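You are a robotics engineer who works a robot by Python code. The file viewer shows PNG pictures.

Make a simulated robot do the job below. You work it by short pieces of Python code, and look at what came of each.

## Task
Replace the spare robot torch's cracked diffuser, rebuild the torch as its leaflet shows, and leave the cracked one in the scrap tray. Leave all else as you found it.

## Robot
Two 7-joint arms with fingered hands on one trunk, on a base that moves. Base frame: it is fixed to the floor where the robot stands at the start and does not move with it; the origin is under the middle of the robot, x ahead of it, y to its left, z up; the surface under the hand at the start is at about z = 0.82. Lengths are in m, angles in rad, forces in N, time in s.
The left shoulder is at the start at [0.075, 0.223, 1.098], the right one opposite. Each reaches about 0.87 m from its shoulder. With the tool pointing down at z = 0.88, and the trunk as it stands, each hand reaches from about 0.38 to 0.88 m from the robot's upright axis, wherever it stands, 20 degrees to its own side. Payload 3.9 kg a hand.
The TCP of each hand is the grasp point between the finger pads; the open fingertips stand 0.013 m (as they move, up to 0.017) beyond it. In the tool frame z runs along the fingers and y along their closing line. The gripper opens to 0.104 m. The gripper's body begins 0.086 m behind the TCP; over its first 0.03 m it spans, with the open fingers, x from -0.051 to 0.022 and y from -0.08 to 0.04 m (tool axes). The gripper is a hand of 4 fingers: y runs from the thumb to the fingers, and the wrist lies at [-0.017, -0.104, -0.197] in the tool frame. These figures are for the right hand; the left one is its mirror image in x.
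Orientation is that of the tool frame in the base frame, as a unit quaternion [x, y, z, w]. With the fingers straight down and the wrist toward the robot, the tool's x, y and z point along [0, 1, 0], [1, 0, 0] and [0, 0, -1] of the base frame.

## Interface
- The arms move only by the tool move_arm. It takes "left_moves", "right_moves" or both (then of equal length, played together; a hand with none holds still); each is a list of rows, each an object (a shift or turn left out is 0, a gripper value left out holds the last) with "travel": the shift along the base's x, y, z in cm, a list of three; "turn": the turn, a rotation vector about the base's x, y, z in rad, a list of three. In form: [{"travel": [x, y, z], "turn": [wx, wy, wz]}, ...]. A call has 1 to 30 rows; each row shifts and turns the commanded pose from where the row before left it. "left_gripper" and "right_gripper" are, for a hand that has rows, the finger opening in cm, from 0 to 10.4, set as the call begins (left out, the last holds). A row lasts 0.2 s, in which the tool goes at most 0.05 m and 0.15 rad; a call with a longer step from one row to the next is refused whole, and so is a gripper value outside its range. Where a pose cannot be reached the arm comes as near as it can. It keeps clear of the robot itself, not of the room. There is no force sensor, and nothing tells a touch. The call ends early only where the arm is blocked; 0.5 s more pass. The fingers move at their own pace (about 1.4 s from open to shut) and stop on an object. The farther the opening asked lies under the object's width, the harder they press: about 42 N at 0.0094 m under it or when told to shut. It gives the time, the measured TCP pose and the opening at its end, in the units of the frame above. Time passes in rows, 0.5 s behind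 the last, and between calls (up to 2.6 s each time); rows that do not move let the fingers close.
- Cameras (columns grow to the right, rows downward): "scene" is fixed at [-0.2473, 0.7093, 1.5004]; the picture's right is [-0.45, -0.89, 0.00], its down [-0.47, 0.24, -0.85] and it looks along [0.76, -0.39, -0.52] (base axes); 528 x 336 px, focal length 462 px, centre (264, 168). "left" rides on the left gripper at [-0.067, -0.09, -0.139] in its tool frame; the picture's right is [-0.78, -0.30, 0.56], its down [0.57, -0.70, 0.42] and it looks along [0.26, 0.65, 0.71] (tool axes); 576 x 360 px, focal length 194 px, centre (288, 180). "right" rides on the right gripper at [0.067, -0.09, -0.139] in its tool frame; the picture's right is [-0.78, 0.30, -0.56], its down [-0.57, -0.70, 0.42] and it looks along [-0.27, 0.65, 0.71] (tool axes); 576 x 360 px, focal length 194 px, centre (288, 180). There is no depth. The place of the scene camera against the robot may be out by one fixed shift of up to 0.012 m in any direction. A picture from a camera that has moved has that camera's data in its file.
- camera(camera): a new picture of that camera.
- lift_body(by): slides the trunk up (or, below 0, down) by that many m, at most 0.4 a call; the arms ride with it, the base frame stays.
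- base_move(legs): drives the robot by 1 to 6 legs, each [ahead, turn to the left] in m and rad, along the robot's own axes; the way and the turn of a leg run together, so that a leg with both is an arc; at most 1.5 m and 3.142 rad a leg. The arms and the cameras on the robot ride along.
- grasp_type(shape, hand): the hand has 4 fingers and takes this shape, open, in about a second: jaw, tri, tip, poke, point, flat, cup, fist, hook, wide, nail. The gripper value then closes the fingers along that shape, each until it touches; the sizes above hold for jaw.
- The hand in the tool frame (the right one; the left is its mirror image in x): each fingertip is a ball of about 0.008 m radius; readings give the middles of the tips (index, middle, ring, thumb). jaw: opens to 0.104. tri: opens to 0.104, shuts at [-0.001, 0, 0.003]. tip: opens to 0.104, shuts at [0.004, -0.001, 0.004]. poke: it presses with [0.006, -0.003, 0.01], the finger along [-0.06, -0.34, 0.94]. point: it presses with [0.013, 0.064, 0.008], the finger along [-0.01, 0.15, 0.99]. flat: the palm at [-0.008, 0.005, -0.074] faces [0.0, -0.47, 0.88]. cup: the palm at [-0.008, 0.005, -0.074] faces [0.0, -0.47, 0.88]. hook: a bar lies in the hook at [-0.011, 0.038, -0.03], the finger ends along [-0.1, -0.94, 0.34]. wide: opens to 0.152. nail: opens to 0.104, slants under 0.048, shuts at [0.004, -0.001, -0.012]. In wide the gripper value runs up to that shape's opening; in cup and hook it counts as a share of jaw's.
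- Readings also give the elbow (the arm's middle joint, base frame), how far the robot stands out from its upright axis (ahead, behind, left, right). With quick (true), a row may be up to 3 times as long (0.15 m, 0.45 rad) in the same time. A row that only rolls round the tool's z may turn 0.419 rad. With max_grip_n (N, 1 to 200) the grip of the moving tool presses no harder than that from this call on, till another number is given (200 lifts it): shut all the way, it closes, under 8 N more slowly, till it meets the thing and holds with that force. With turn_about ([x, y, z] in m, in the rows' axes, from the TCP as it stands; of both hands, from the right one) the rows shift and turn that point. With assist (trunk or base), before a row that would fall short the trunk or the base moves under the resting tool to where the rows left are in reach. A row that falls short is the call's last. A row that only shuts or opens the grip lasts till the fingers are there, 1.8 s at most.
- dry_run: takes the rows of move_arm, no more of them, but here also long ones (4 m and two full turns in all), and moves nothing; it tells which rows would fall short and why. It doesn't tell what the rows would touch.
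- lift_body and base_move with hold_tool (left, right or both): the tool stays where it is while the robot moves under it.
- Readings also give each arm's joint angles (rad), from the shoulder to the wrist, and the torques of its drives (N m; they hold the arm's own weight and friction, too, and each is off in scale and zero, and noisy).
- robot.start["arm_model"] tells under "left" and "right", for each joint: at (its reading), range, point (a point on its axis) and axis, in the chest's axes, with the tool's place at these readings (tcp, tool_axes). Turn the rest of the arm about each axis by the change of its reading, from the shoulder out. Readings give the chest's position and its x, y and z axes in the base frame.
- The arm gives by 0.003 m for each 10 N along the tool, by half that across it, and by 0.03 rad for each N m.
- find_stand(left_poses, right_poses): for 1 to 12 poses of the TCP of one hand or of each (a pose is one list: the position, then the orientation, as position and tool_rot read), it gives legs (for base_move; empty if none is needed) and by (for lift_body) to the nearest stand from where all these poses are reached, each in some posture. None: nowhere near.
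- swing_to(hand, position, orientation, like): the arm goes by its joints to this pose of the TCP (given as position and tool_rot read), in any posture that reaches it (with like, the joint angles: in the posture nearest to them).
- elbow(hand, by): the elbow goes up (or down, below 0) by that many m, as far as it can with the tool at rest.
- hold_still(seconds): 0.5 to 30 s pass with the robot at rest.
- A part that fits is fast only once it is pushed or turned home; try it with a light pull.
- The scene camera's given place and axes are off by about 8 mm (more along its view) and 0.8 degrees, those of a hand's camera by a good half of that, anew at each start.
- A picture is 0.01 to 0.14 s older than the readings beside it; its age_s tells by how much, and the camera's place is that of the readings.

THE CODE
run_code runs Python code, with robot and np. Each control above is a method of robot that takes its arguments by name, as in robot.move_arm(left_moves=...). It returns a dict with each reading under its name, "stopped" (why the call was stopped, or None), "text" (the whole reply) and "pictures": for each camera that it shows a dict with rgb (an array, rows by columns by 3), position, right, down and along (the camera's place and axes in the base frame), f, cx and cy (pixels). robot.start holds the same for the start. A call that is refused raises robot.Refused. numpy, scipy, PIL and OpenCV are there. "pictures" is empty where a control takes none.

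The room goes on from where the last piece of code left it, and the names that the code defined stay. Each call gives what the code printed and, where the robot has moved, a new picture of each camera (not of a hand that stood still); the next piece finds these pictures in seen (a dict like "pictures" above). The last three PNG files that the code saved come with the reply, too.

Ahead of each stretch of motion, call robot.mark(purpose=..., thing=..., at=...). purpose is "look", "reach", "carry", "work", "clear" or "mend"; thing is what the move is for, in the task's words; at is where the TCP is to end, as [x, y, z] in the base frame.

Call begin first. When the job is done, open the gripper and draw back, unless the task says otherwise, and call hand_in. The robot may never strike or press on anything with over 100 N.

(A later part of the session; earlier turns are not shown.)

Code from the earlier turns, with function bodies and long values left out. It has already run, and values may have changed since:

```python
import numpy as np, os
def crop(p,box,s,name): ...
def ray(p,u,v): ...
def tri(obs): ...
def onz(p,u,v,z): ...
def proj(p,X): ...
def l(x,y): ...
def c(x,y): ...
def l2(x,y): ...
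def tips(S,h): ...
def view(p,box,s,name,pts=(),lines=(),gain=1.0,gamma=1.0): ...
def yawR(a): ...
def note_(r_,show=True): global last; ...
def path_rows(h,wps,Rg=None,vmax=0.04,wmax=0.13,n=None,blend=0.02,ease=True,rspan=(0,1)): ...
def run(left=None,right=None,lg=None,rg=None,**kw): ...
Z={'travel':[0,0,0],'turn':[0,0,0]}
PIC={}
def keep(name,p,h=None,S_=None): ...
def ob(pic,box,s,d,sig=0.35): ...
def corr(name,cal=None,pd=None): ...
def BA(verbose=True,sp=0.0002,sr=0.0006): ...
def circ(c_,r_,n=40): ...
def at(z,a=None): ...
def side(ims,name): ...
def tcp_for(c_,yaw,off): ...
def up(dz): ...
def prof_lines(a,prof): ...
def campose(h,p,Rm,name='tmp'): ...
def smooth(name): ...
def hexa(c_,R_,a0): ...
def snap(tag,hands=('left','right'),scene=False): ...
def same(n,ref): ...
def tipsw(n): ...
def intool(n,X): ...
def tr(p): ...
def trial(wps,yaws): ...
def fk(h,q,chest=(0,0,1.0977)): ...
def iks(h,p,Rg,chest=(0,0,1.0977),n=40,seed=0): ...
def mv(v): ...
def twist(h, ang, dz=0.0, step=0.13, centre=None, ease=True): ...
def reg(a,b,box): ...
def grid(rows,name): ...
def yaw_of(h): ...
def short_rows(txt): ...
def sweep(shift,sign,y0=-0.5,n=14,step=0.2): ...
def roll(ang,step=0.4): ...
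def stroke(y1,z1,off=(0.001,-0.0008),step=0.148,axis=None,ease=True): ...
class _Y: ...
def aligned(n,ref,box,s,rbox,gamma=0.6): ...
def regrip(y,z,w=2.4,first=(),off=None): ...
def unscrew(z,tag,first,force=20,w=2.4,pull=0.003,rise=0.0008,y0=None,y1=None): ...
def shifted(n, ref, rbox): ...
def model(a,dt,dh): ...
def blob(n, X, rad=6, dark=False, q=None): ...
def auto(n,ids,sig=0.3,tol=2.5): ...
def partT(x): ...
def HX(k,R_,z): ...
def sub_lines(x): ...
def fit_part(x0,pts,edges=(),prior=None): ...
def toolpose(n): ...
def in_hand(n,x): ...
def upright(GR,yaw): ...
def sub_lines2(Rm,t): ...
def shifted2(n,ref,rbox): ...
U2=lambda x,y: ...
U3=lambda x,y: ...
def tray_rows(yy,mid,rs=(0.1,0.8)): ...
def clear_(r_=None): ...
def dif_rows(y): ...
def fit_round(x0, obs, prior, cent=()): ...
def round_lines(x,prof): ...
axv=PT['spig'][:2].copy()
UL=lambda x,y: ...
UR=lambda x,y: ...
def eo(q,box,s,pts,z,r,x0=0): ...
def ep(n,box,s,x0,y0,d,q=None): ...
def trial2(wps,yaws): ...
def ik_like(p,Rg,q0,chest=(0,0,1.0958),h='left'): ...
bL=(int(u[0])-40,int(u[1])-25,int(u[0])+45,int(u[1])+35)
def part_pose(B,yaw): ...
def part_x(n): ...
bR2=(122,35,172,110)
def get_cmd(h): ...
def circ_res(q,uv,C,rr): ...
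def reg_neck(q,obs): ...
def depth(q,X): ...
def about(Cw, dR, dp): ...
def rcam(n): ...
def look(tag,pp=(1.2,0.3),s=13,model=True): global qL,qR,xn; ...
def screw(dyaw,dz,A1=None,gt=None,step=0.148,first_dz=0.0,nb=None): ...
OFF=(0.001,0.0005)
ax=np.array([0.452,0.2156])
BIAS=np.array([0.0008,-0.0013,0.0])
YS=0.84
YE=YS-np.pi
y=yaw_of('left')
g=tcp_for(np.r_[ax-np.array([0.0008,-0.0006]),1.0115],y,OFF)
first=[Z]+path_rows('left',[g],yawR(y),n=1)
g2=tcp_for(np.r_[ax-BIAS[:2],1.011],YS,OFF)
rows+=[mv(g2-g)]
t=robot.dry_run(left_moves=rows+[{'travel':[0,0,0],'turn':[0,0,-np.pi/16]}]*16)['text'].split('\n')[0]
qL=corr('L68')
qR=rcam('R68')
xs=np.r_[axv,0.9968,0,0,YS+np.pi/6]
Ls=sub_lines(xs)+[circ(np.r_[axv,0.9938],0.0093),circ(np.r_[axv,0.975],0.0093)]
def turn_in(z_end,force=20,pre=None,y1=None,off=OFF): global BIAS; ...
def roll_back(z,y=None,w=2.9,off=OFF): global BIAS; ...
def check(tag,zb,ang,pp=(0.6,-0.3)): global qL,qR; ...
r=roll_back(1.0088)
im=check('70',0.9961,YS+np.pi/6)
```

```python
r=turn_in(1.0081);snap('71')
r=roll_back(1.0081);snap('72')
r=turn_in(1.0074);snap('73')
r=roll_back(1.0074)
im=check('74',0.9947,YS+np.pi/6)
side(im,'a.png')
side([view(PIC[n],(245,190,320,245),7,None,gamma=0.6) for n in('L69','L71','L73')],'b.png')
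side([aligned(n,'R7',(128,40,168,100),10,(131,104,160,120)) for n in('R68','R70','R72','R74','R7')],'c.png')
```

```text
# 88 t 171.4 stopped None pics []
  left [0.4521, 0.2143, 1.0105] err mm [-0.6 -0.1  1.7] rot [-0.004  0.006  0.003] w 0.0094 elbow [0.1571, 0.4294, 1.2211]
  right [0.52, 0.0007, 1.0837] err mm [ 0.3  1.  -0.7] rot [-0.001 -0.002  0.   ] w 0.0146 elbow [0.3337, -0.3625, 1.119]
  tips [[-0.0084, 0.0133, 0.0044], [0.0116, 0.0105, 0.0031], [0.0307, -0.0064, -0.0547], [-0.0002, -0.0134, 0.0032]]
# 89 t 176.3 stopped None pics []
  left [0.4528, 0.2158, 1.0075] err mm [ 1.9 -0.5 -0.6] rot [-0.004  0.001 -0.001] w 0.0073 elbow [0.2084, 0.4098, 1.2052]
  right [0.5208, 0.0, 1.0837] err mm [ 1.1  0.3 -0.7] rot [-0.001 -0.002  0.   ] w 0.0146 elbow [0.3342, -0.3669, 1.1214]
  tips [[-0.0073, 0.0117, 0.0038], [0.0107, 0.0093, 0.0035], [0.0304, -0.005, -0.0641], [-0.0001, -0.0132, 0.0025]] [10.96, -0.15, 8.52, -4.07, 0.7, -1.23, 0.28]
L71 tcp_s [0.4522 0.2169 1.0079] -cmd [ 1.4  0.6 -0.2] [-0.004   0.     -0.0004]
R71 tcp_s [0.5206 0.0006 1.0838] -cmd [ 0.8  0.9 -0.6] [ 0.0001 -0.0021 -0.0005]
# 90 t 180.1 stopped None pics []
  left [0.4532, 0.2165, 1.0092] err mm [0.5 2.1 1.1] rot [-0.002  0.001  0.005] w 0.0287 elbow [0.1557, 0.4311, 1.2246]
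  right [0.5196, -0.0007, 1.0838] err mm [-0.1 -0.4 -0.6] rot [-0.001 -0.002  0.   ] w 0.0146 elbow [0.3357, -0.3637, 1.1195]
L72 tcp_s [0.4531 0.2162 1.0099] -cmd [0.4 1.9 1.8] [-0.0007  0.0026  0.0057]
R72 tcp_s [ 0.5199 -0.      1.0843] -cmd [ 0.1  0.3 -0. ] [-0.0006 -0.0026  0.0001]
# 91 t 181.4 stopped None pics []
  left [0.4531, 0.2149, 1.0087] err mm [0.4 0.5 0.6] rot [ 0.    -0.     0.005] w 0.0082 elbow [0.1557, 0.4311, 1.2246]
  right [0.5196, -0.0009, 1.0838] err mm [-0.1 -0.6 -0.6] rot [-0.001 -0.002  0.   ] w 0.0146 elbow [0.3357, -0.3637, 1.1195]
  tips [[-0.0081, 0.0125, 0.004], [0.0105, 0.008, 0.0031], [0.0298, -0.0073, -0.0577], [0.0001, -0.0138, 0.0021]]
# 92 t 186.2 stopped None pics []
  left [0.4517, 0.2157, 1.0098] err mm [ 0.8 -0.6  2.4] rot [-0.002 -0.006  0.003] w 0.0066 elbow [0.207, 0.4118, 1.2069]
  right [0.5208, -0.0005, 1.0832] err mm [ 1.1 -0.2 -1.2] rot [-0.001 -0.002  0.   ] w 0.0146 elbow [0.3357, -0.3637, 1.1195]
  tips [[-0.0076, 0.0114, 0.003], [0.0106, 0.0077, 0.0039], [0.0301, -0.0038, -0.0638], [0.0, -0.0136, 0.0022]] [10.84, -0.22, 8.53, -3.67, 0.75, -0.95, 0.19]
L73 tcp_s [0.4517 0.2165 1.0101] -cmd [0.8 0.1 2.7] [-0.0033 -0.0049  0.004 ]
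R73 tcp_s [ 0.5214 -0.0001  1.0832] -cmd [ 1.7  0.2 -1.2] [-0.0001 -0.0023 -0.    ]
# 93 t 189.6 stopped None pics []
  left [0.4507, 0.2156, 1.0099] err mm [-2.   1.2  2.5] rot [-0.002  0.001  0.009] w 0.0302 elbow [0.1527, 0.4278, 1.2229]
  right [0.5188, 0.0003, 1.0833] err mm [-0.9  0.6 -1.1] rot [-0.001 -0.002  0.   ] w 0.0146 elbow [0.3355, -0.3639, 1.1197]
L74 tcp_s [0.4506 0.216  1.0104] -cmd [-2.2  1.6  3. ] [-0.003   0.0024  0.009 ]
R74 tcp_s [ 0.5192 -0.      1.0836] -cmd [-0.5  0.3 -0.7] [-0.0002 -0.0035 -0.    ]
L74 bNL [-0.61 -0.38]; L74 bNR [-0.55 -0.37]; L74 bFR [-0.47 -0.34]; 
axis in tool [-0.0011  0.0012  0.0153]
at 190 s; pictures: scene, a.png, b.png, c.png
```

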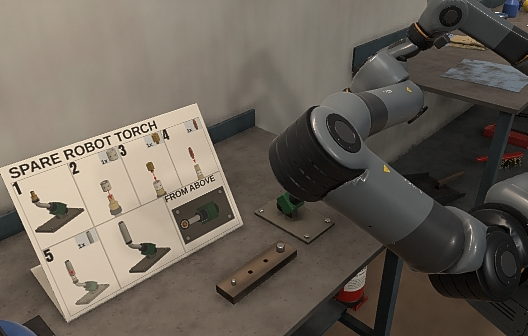

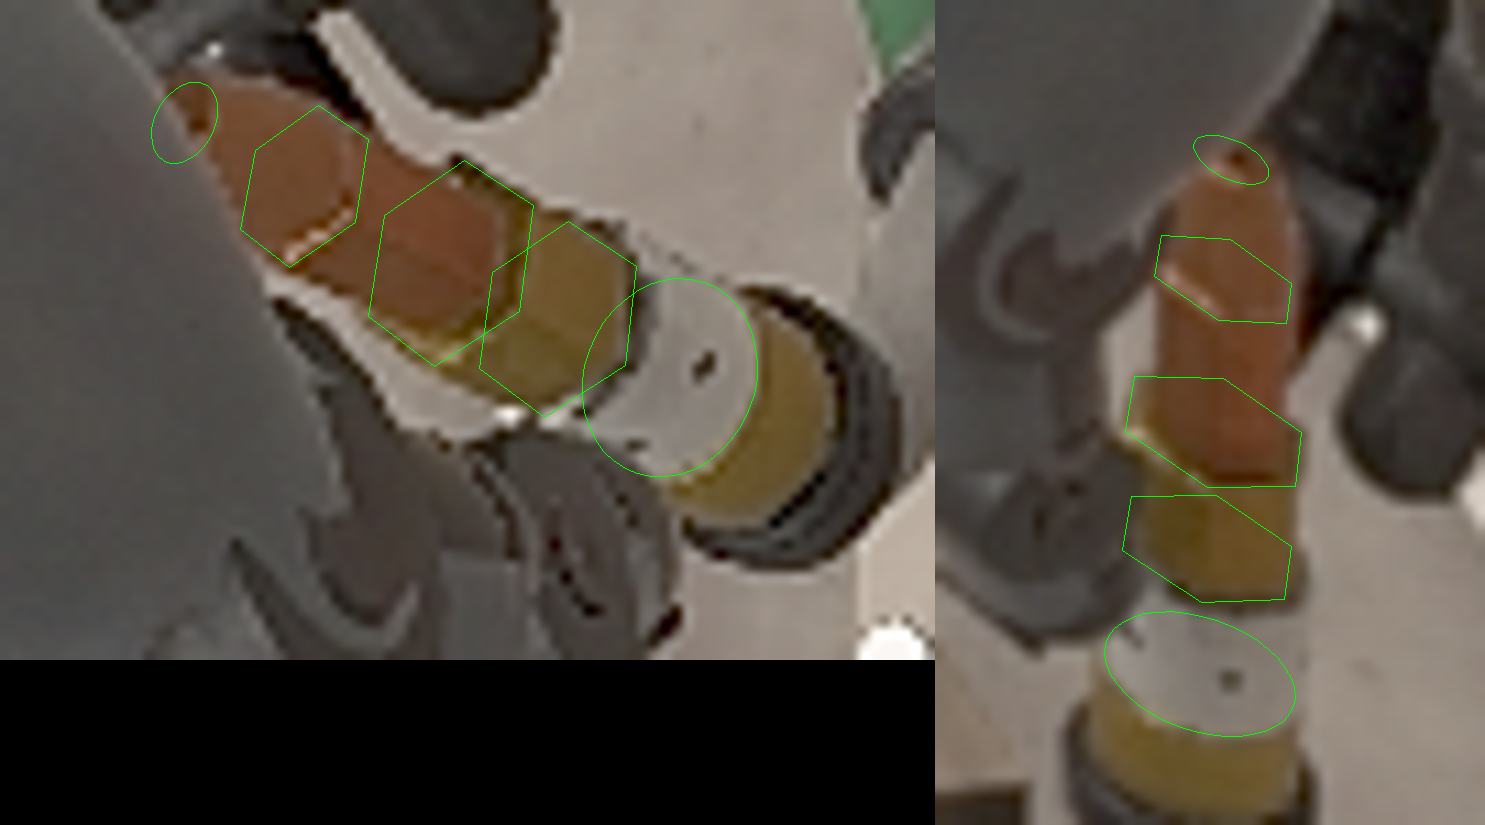

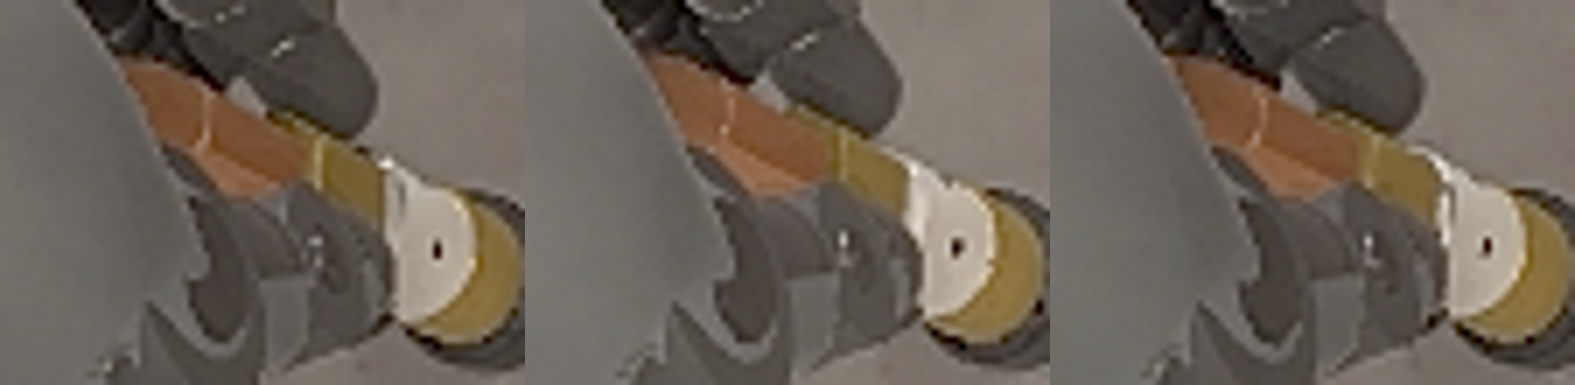

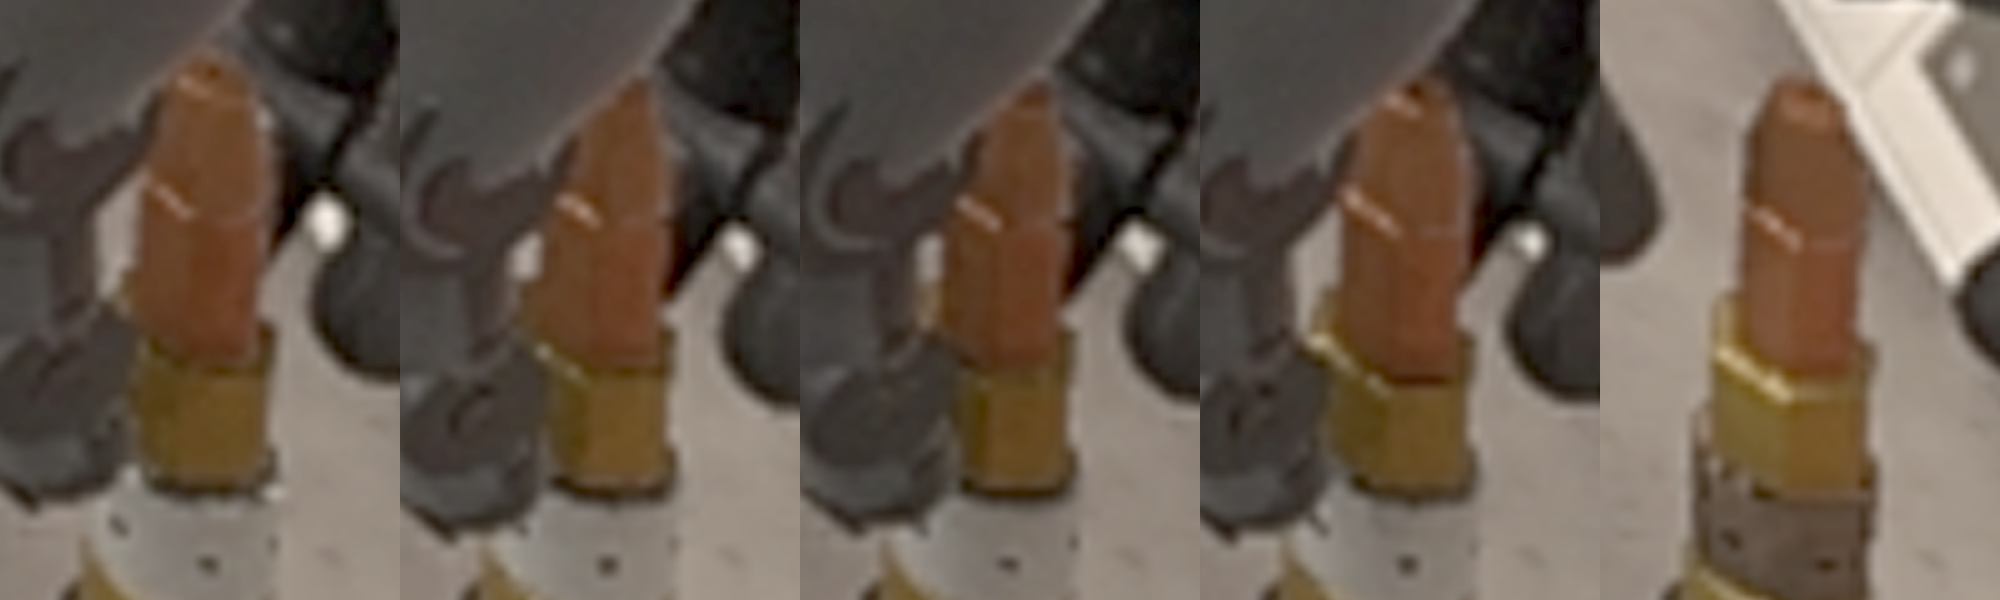

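```python
r=turn_in(1.0067,pre=[0.001,-0.0005,-0.0005]);snap('75')
YT=YE+2*np.pi/3
BIAS=np.array([0.0,-0.0003,0.0])
r=regrip(YT,1.0068,w=2.9,first=[Z],off=OFF)
im=check('76',0.9938,YS+np.pi/6,pp=(0.2,-0.5))
side(im,'a.png')
side([view(PIC[n],(245,190,320,245),7,None,gamma=0.6) for n in('L71','L73','L75')],'b.png')
side([aligned(n,'R7',(128,40,168,100),10,(131,104,160,120)) for n in('R72','R74','R76','R7')],'c.png')
```

```text
# 94 t 190.5 stopped None pics []
  left [0.453, 0.2137, 1.0079] err mm [-0.7 -0.2  1. ] rot [-0.003  0.003  0.005] w 0.0123 elbow [0.1562, 0.4243, 1.2267]
  right [0.5189, 0.0, 1.0832] err mm [-0.8  0.3 -1.2] rot [-0.001 -0.002  0.   ] w 0.0146 elbow [0.3355, -0.3639, 1.1197]
  tips [[-0.007, 0.0142, 0.0036], [0.0115, 0.0129, 0.0038], [0.0298, -0.0073, -0.0546], [-0.0013, -0.0152, 0.0037]]
# 95 t 195.3 stopped None pics []
  left [0.4529, 0.217, 1.0095] err mm [2.  0.7 2.8] rot [-0.004 -0.     0.001] w 0.0083 elbow [0.2068, 0.4087, 1.2093]
  right [0.5213, -0.0002, 1.0832] err mm [ 1.6  0.1 -1.2] rot [0. 0. 0.] w 0.0143 elbow [0.3329, -0.3606, 1.1199]
  tips [[-0.0076, 0.0119, 0.0035], [0.0102, 0.01, 0.0033], [0.0307, -0.0043, -0.0638], [-0.0001, -0.0111, 0.0018]] [12.25, 0.74, 9.89, -3.98, 1.19, -0.91, 0.18]
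L75 tcp_s [0.4525 0.2171 1.009 ] -cmd [1.6 0.8 2.3] [-0.0056 -0.0018  0.0014]
R75 tcp_s [0.5209 0.0004 1.0831] -cmd [ 1.2  0.7 -1.2] [ 0.0001 -0.0008 -0.001 ]
# 96 t 198.1 stopped None pics []
  left [0.4502, 0.216, 1.0102] err mm [-1.1  1.   3.4] rot [-0.001  0.004  0.01 ] w 0.0303 elbow [0.0965, 0.489, 1.155]
  right [0.5192, -0.0001, 1.0846] err mm [-0.5  0.2  0.2] rot [-0.001 -0.002  0.   ] w 0.014 elbow [0.3329, -0.3606, 1.1199]
L76 tcp_s [0.4505 0.2161 1.0103] -cmd [-0.8  1.   3.5] [-0.0015  0.0048  0.0109]
R76 tcp_s [0.5194 0.0008 1.0846] -cmd [-0.3  1.1  0.2] [-0.0013 -0.0027  0.0002]
L76 bNL [-0.24 -0.08]; L76 bNR [ 0.02 -0.07]; L76 bFR [-0.36  0.19]; 
axis in tool [0.     0.0017 0.0164]
at 198 s; pictures: scene, left, a.png, b.png, c.png
```

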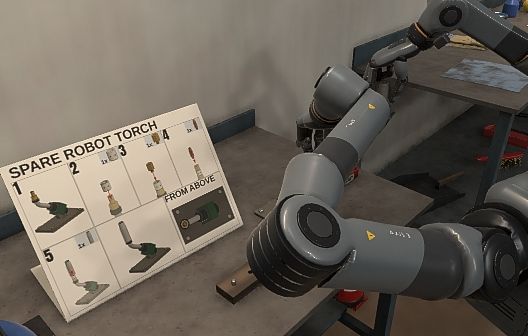

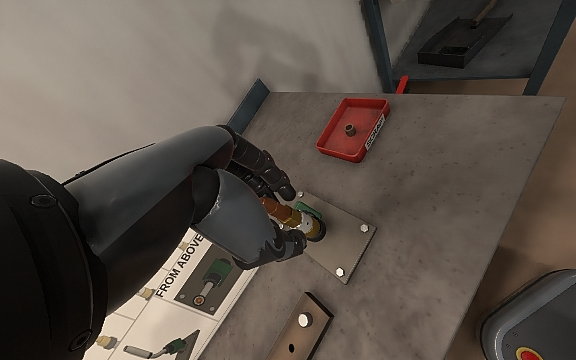

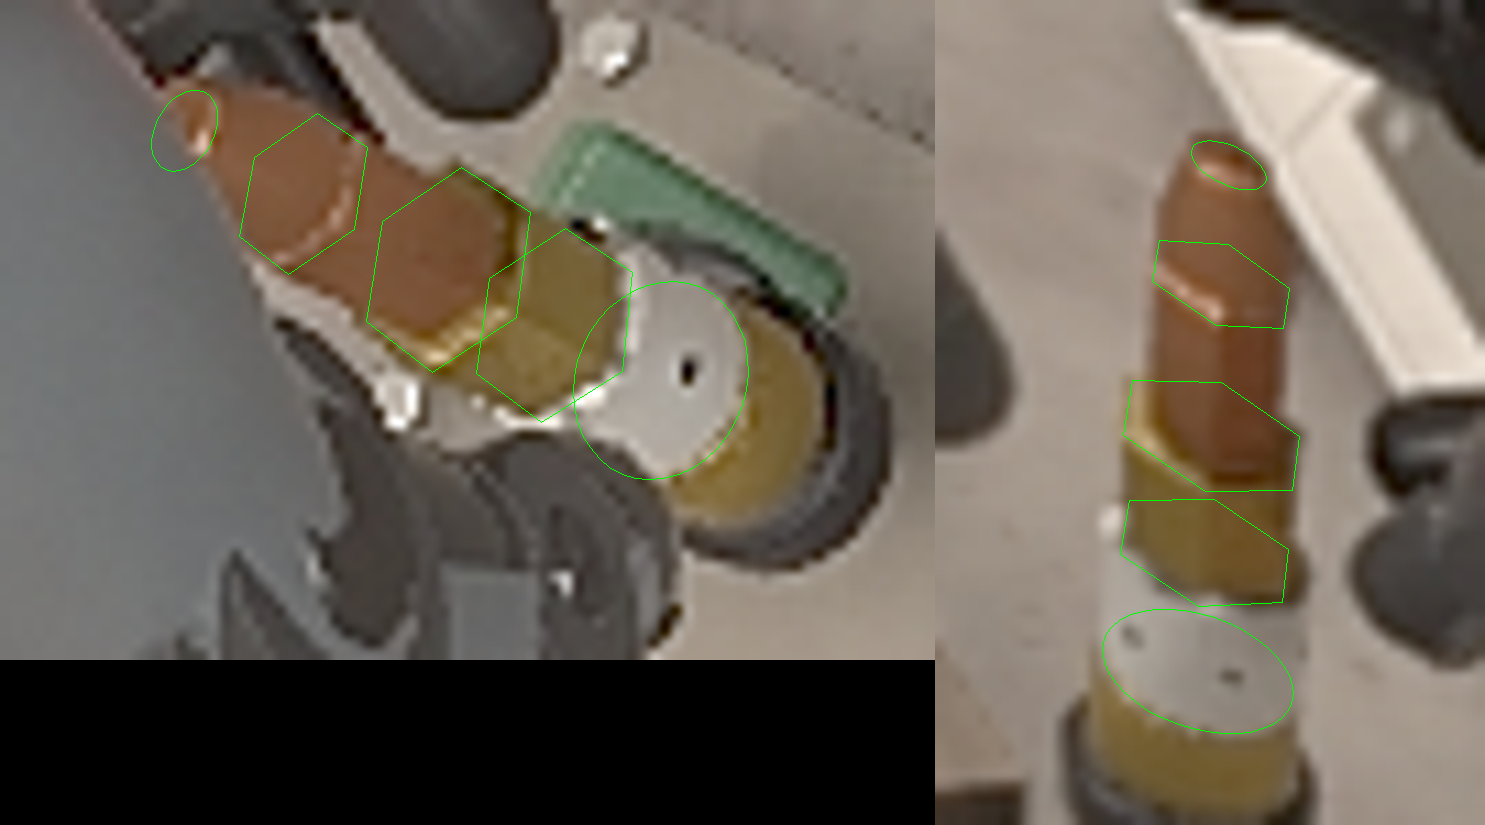

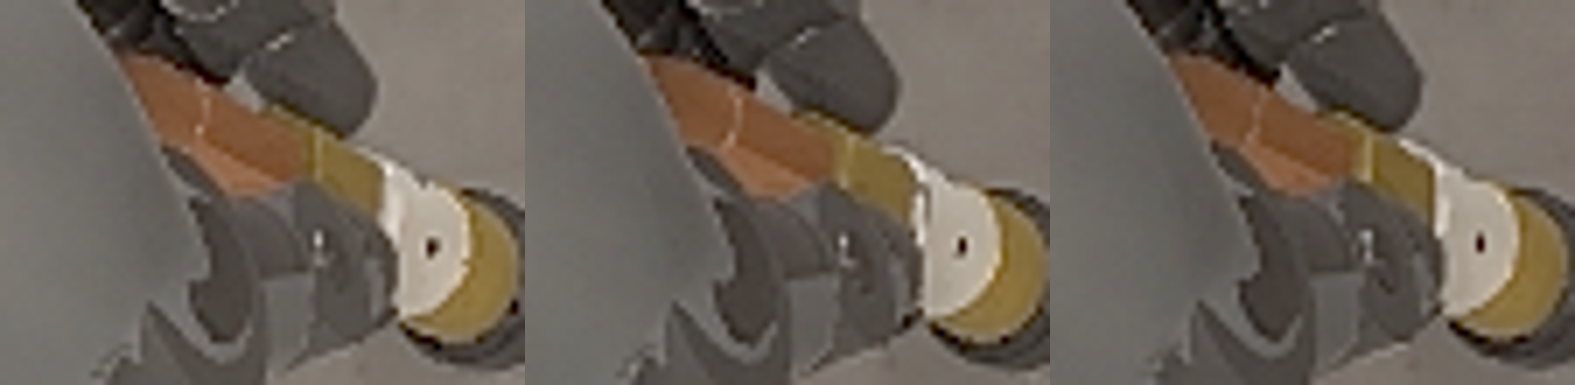

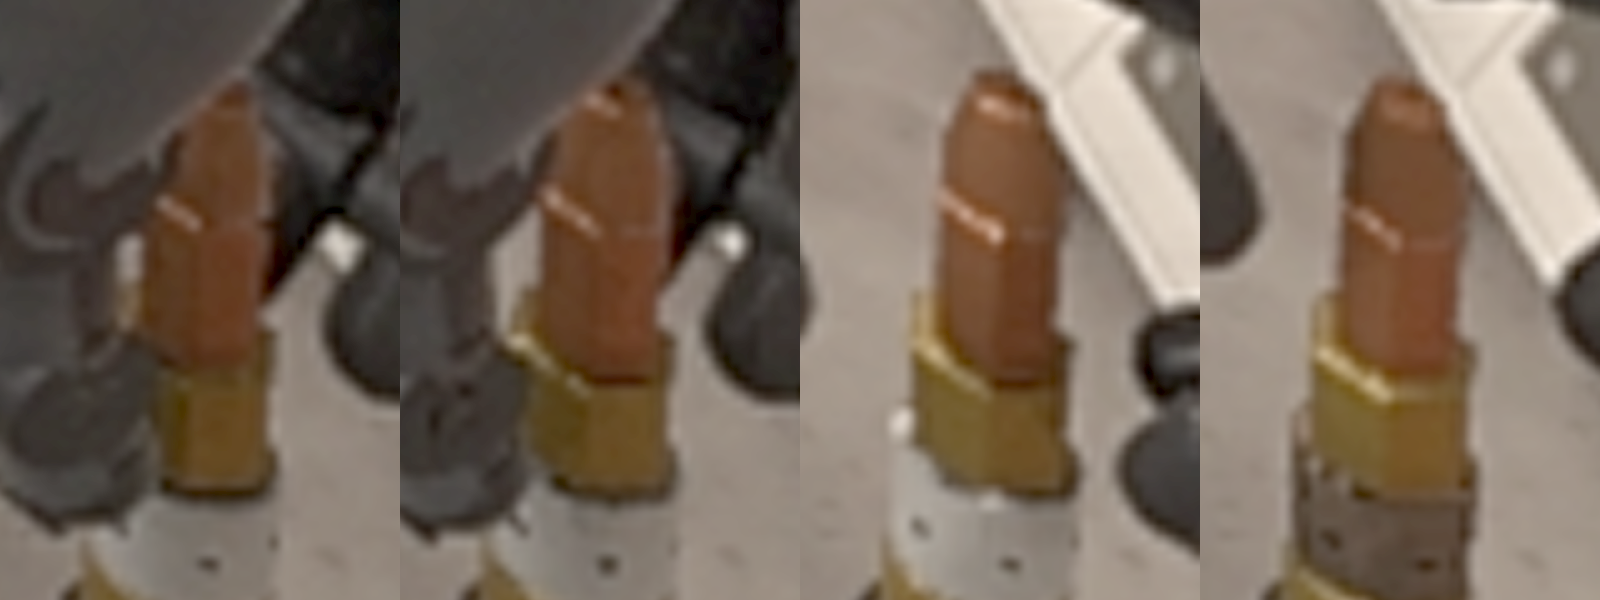

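```python
r=run(left=[mv([0.0008,-0.001,-0.001]),Z],lg=0,max_grip_n=25);print(r['left_fingertips'],r['left_joint torques'])
snap('77')
BIAS=np.array([0.0003,0.0006,0.0])
r=run(left=stroke(YT-0.47,1.0058,off=OFF));print(r['left_fingertips'],r['left_joint torques'])
im=check('78',0.9938,YS+np.pi/6,pp=(0.2,-0.5))
side(im,'a.png')
side([view(PIC[n],(245,190,320,245),10,None,gamma=0.6) for n in('L77','L78')],'b.png')
side([aligned(n,'R7',(128,40,168,100),10,(131,104,160,120)) for n in('R76','R77','R78','R7')],'c.png')
```

```text
# 97 t 199.1 stopped None pics []
  left [0.4503, 0.2152, 1.0088] err mm [-1.8  1.2  3. ] rot [-0.001  0.007  0.009] w 0.0084 elbow [0.0928, 0.4884, 1.1526]
  right [0.5193, -0.0001, 1.0846] err mm [-0.4  0.2  0.2] rot [-0.001 -0.002  0.   ] w 0.014 elbow [0.3329, -0.3606, 1.1199]
[[-0.0075, 0.0154, 0.0036], [0.0111, 0.0117, 0.0039], [0.0302, -0.0067, -0.054], [0.0001, -0.0146, 0.0025]] [5.92, 4.16, 7.75, -4.76, -1.05, 0.27, 0.03]
L77 tcp_s [0.4502 0.2152 1.0085] -cmd [-1.9  1.1  2.7] [0.0001 0.006  0.0083]
R77 tcp_s [0.5195 0.0007 1.0846] -cmd [-0.2  1.   0.2] [-0.0013 -0.0027  0.0001]
# 98 t 200.4 stopped None pics []
  left [0.4504, 0.2142, 1.0084] err mm [-0.3 -0.3  2.6] rot [-0.003 -0.004  0.009] w 0.0067 elbow [0.0911, 0.4912, 1.1509]
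  right [0.5195, 0.0004, 1.0845] err mm [-0.2  0.7  0.1] rot [-0.001 -0.002  0.   ] w 0.014 elbow [0.3329, -0.3606, 1.1199]
[[-0.0075, 0.0118, 0.0045], [0.0109, 0.009, 0.004], [0.0296, -0.0047, -0.0641], [-0.0012, -0.0116, 0.0017]] [6.91, 6.06, 9.29, -4.21, -0.6, 0.96, 0.18]
L78 tcp_s [0.4508 0.2158 1.0092] -cmd [0.1 1.2 3.4] [-0.0018 -0.0039  0.0087]
R78 tcp_s [0.5198 0.0013 1.0845] -cmd [0.  1.6 0.1] [-0.0015 -0.0026  0.0003]
L78 bNL [-0.56 -0.34]; L78 bNR [-0.59 -0.47]; 
axis in tool [0.0009 0.0016 0.0151]
at 200 s; pictures: scene, left, a.png, b.png, c.png
```

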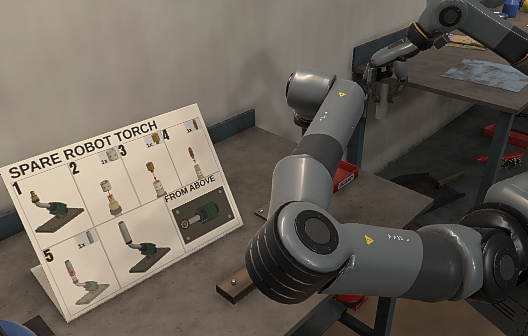

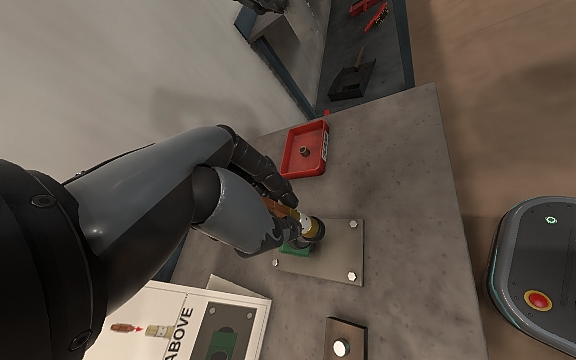

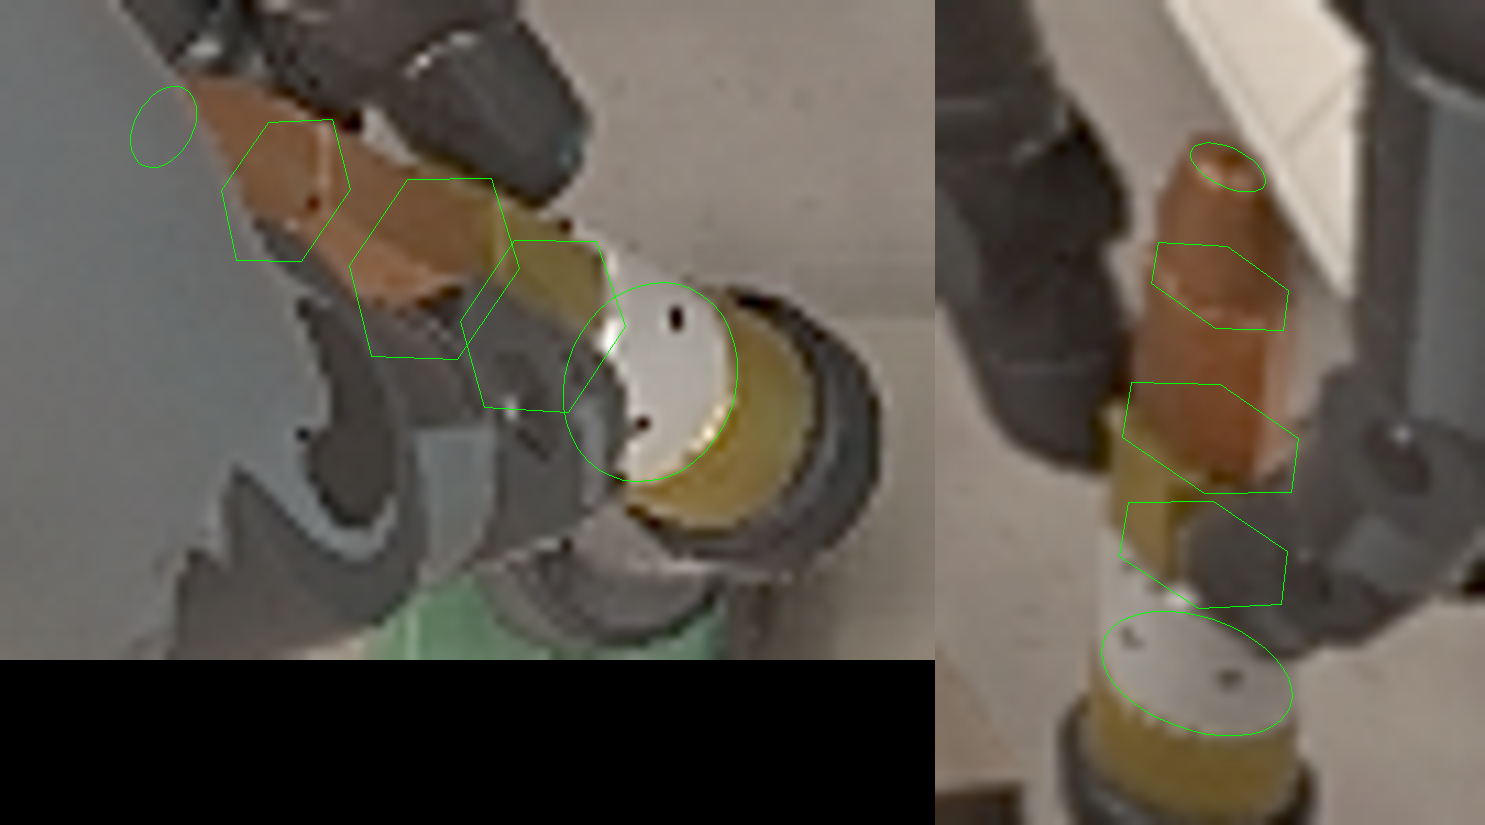

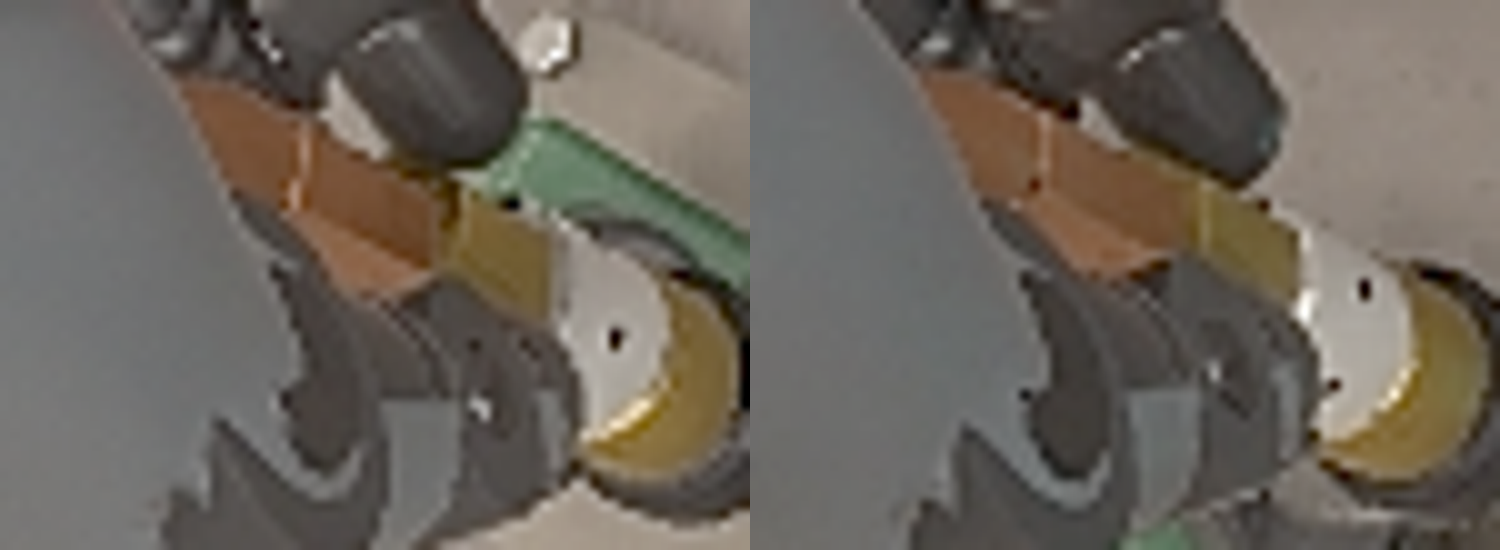

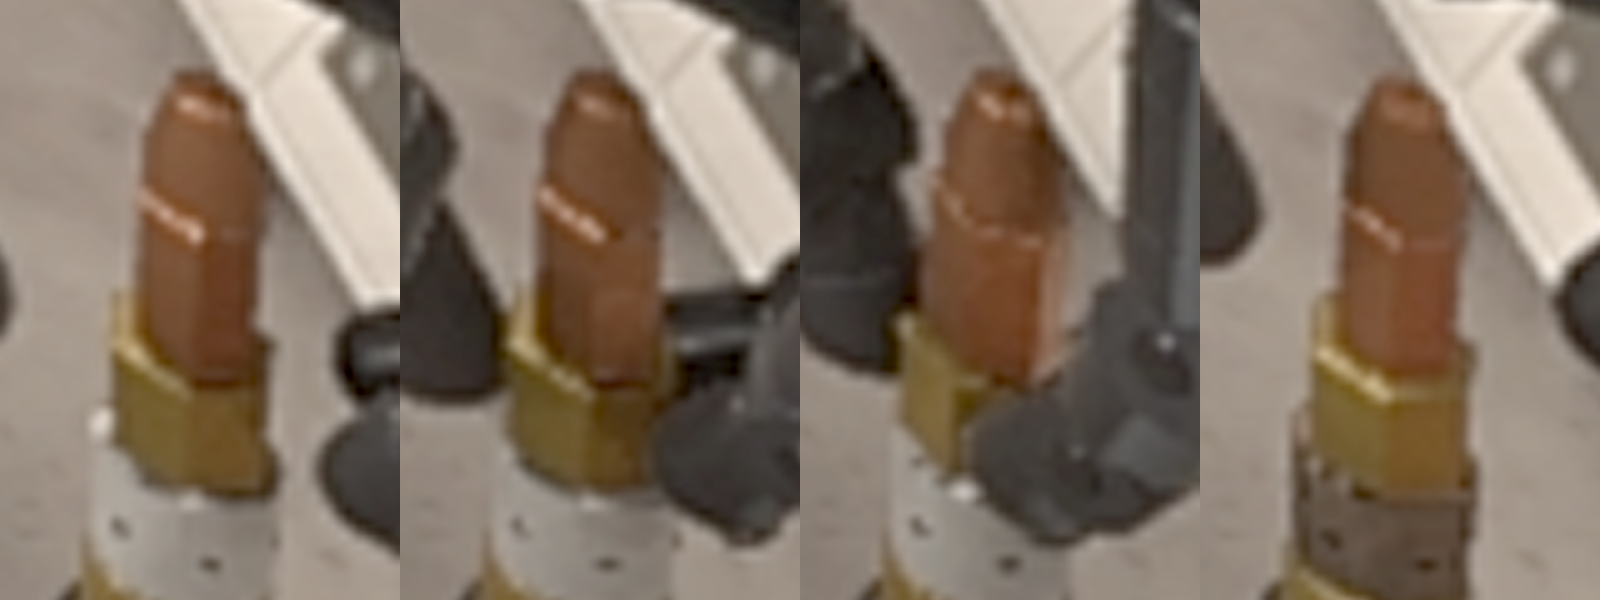

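```python
r=run(left=stroke(YT-np.pi/2,1.0056,off=OFF));print(r['left_fingertips'],r['left_joint torques'])
im=check('79',0.9938,YS+np.pi/6,pp=(0.0,0.0))
side(im,'a.png')
side([view(PIC[n],(245,190,320,245),10,None,gamma=0.6) for n in('L78','L79')],'b.png')
```

```text
# 99 t 202.5 stopped None pics []
  left [0.4514, 0.2174, 1.0075] err mm [0.6 1.7 1.9] rot [-0.008  0.001  0.005] w 0.0058 elbow [0.1594, 0.4401, 1.2096]
  right [0.5207, 0.0012, 1.083] err mm [ 1.   1.5 -1.4] rot [-0.001 -0.002  0.   ] w 0.0146 elbow [0.3329, -0.3606, 1.1199]
[[-0.0077, 0.0107, 0.0032], [0.0109, 0.009, 0.004], [0.0296, -0.0047, -0.0641], [-0.0003, -0.0111, 0.0022]] [9.39, 2.96, 8.99, -4.57, 0.71, -0.43, 0.19]
L79 tcp_s [0.4512 0.2173 1.0082] -cmd [0.4 1.6 2.6] [-0.0073  0.0002  0.0042]
R79 tcp_s [0.5206 0.0011 1.0833] -cmd [ 0.9  1.4 -1.1] [-0.0003 -0.0021 -0.0009]
L79 bNL [0.06 0.15]; L79 bNR [-0.01  0.12]; L79 bFR [-0.11  0.16]; 
axis in tool [0.0011 0.0012 0.0144]
at 203 s; pictures: scene, left, a.png, b.png
```

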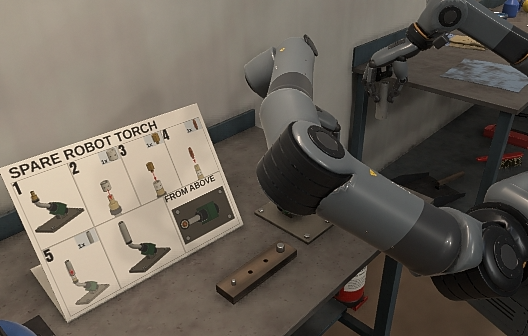

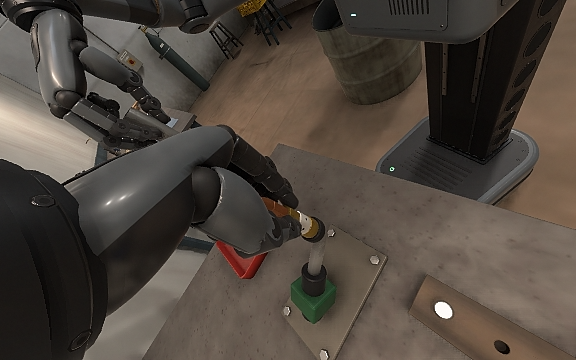

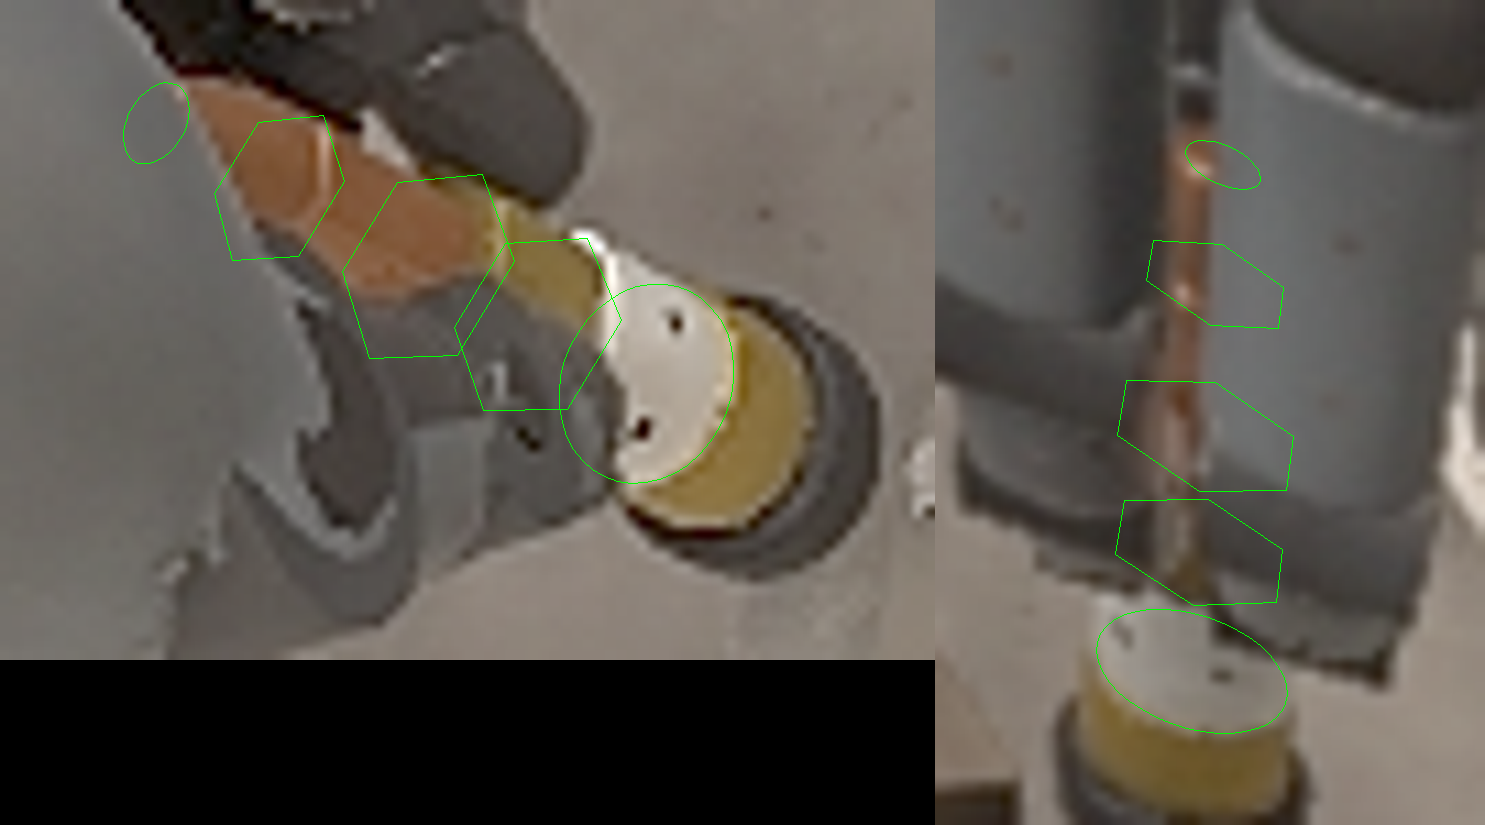

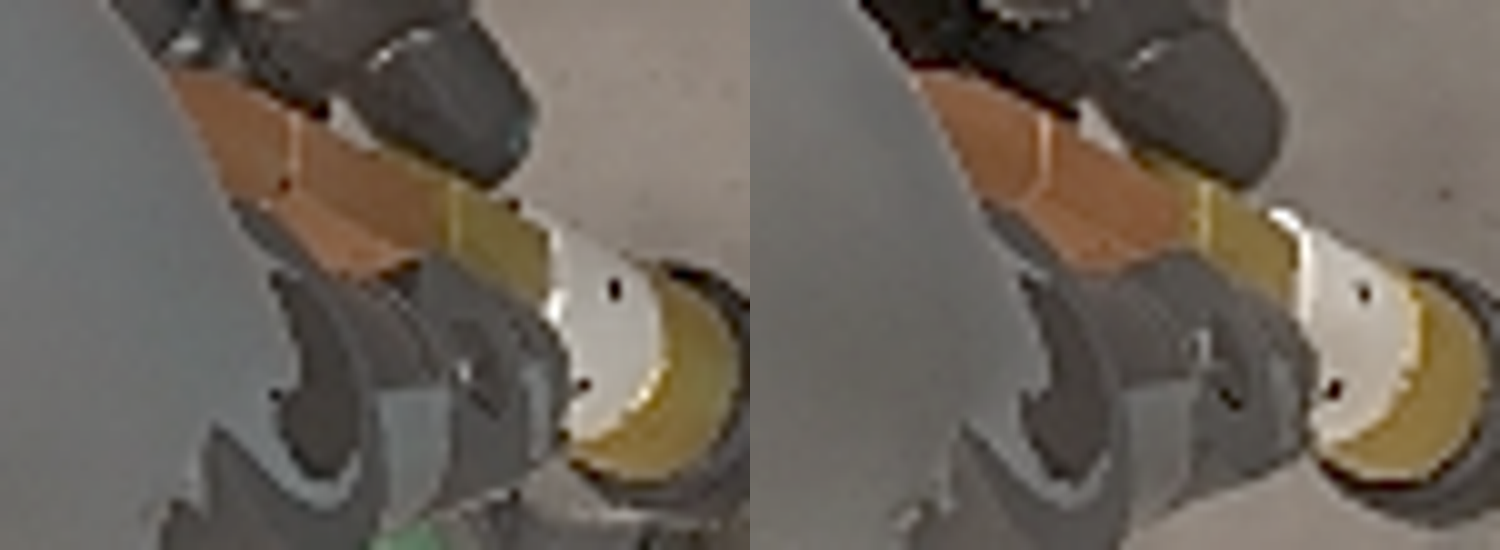

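```python
r=run(left=stroke(YE,1.0055,off=OFF));print(r['left_fingertips'],r['left_joint torques'])
snap('80')
BIAS=np.array([-0.0012,0.001,0.0])
r=regrip(YT,1.0052,w=2.9,first=[Z],off=OFF)
im=check('81',0.9938,YS+np.pi/6,pp=(0.2,-0.5))
side(im,'a.png')
side([view(PIC[n],(245,190,320,245),10,None,gamma=0.6) for n in('L79','L80')],'b.png')
side([aligned(n,'R7',(128,40,168,100),12,(131,104,160,120)) for n in('R76','R81','R7')],'c.png')
```

```text
# 100 t 203.8 stopped None pics []
  left [0.4519, 0.217, 1.0071] err mm [0.6 1.  1.6] rot [-0.008  0.001  0.007] w 0.0071 elbow [0.2047, 0.4037, 1.2178]
  right [0.5212, 0.0011, 1.0828] err mm [ 1.5  1.4 -1.6] rot [0. 0. 0.] w 0.0146 elbow [0.3329, -0.3606, 1.1199]
[[-0.0085, 0.0111, 0.0025], [0.0105, 0.0092, 0.0023], [0.0296, -0.0047, -0.0641], [-0.0009, -0.0108, 0.0019]] [12.22, 0.63, 9.29, -3.9, 1.24, -0.89, 0.2]
L80 tcp_s [0.4522 0.2167 1.0072] -cmd [0.9 0.6 1.7] [-0.0073  0.0005  0.0065]
R80 tcp_s [0.521 0.001 1.083] -cmd [ 1.3  1.3 -1.4] [ 0.0001 -0.001  -0.0009]
# 101 t 206.7 stopped None pics []
  left [0.4511, 0.2144, 1.0091] err mm [-1.4  0.7  3.9] rot [-0.003 -0.003  0.009] w 0.0282 elbow [0.0954, 0.4879, 1.1523]
  right [0.5198, 0.0001, 1.0845] err mm [0.1 0.4 0.1] rot [-0.001 -0.002  0.   ] w 0.0146 elbow [0.3329, -0.3606, 1.1199]
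L81 tcp_s [0.4507 0.2154 1.0093] -cmd [-1.8  1.6  4.1] [-0.0018 -0.0024  0.009 ]
R81 tcp_s [0.5198 0.0005 1.0843] -cmd [ 0.1  0.8 -0. ] [-0.0002 -0.0025 -0.0002]
L81 bNL [0.44 0.04]; L81 bNR [ 0.27 -0.1 ]; L81 bFR [ 0.05 -0.18]; 
axis in tool [0.0002 0.001  0.0155]
at 207 s; pictures: scene, left, a.png, b.png, c.png
```

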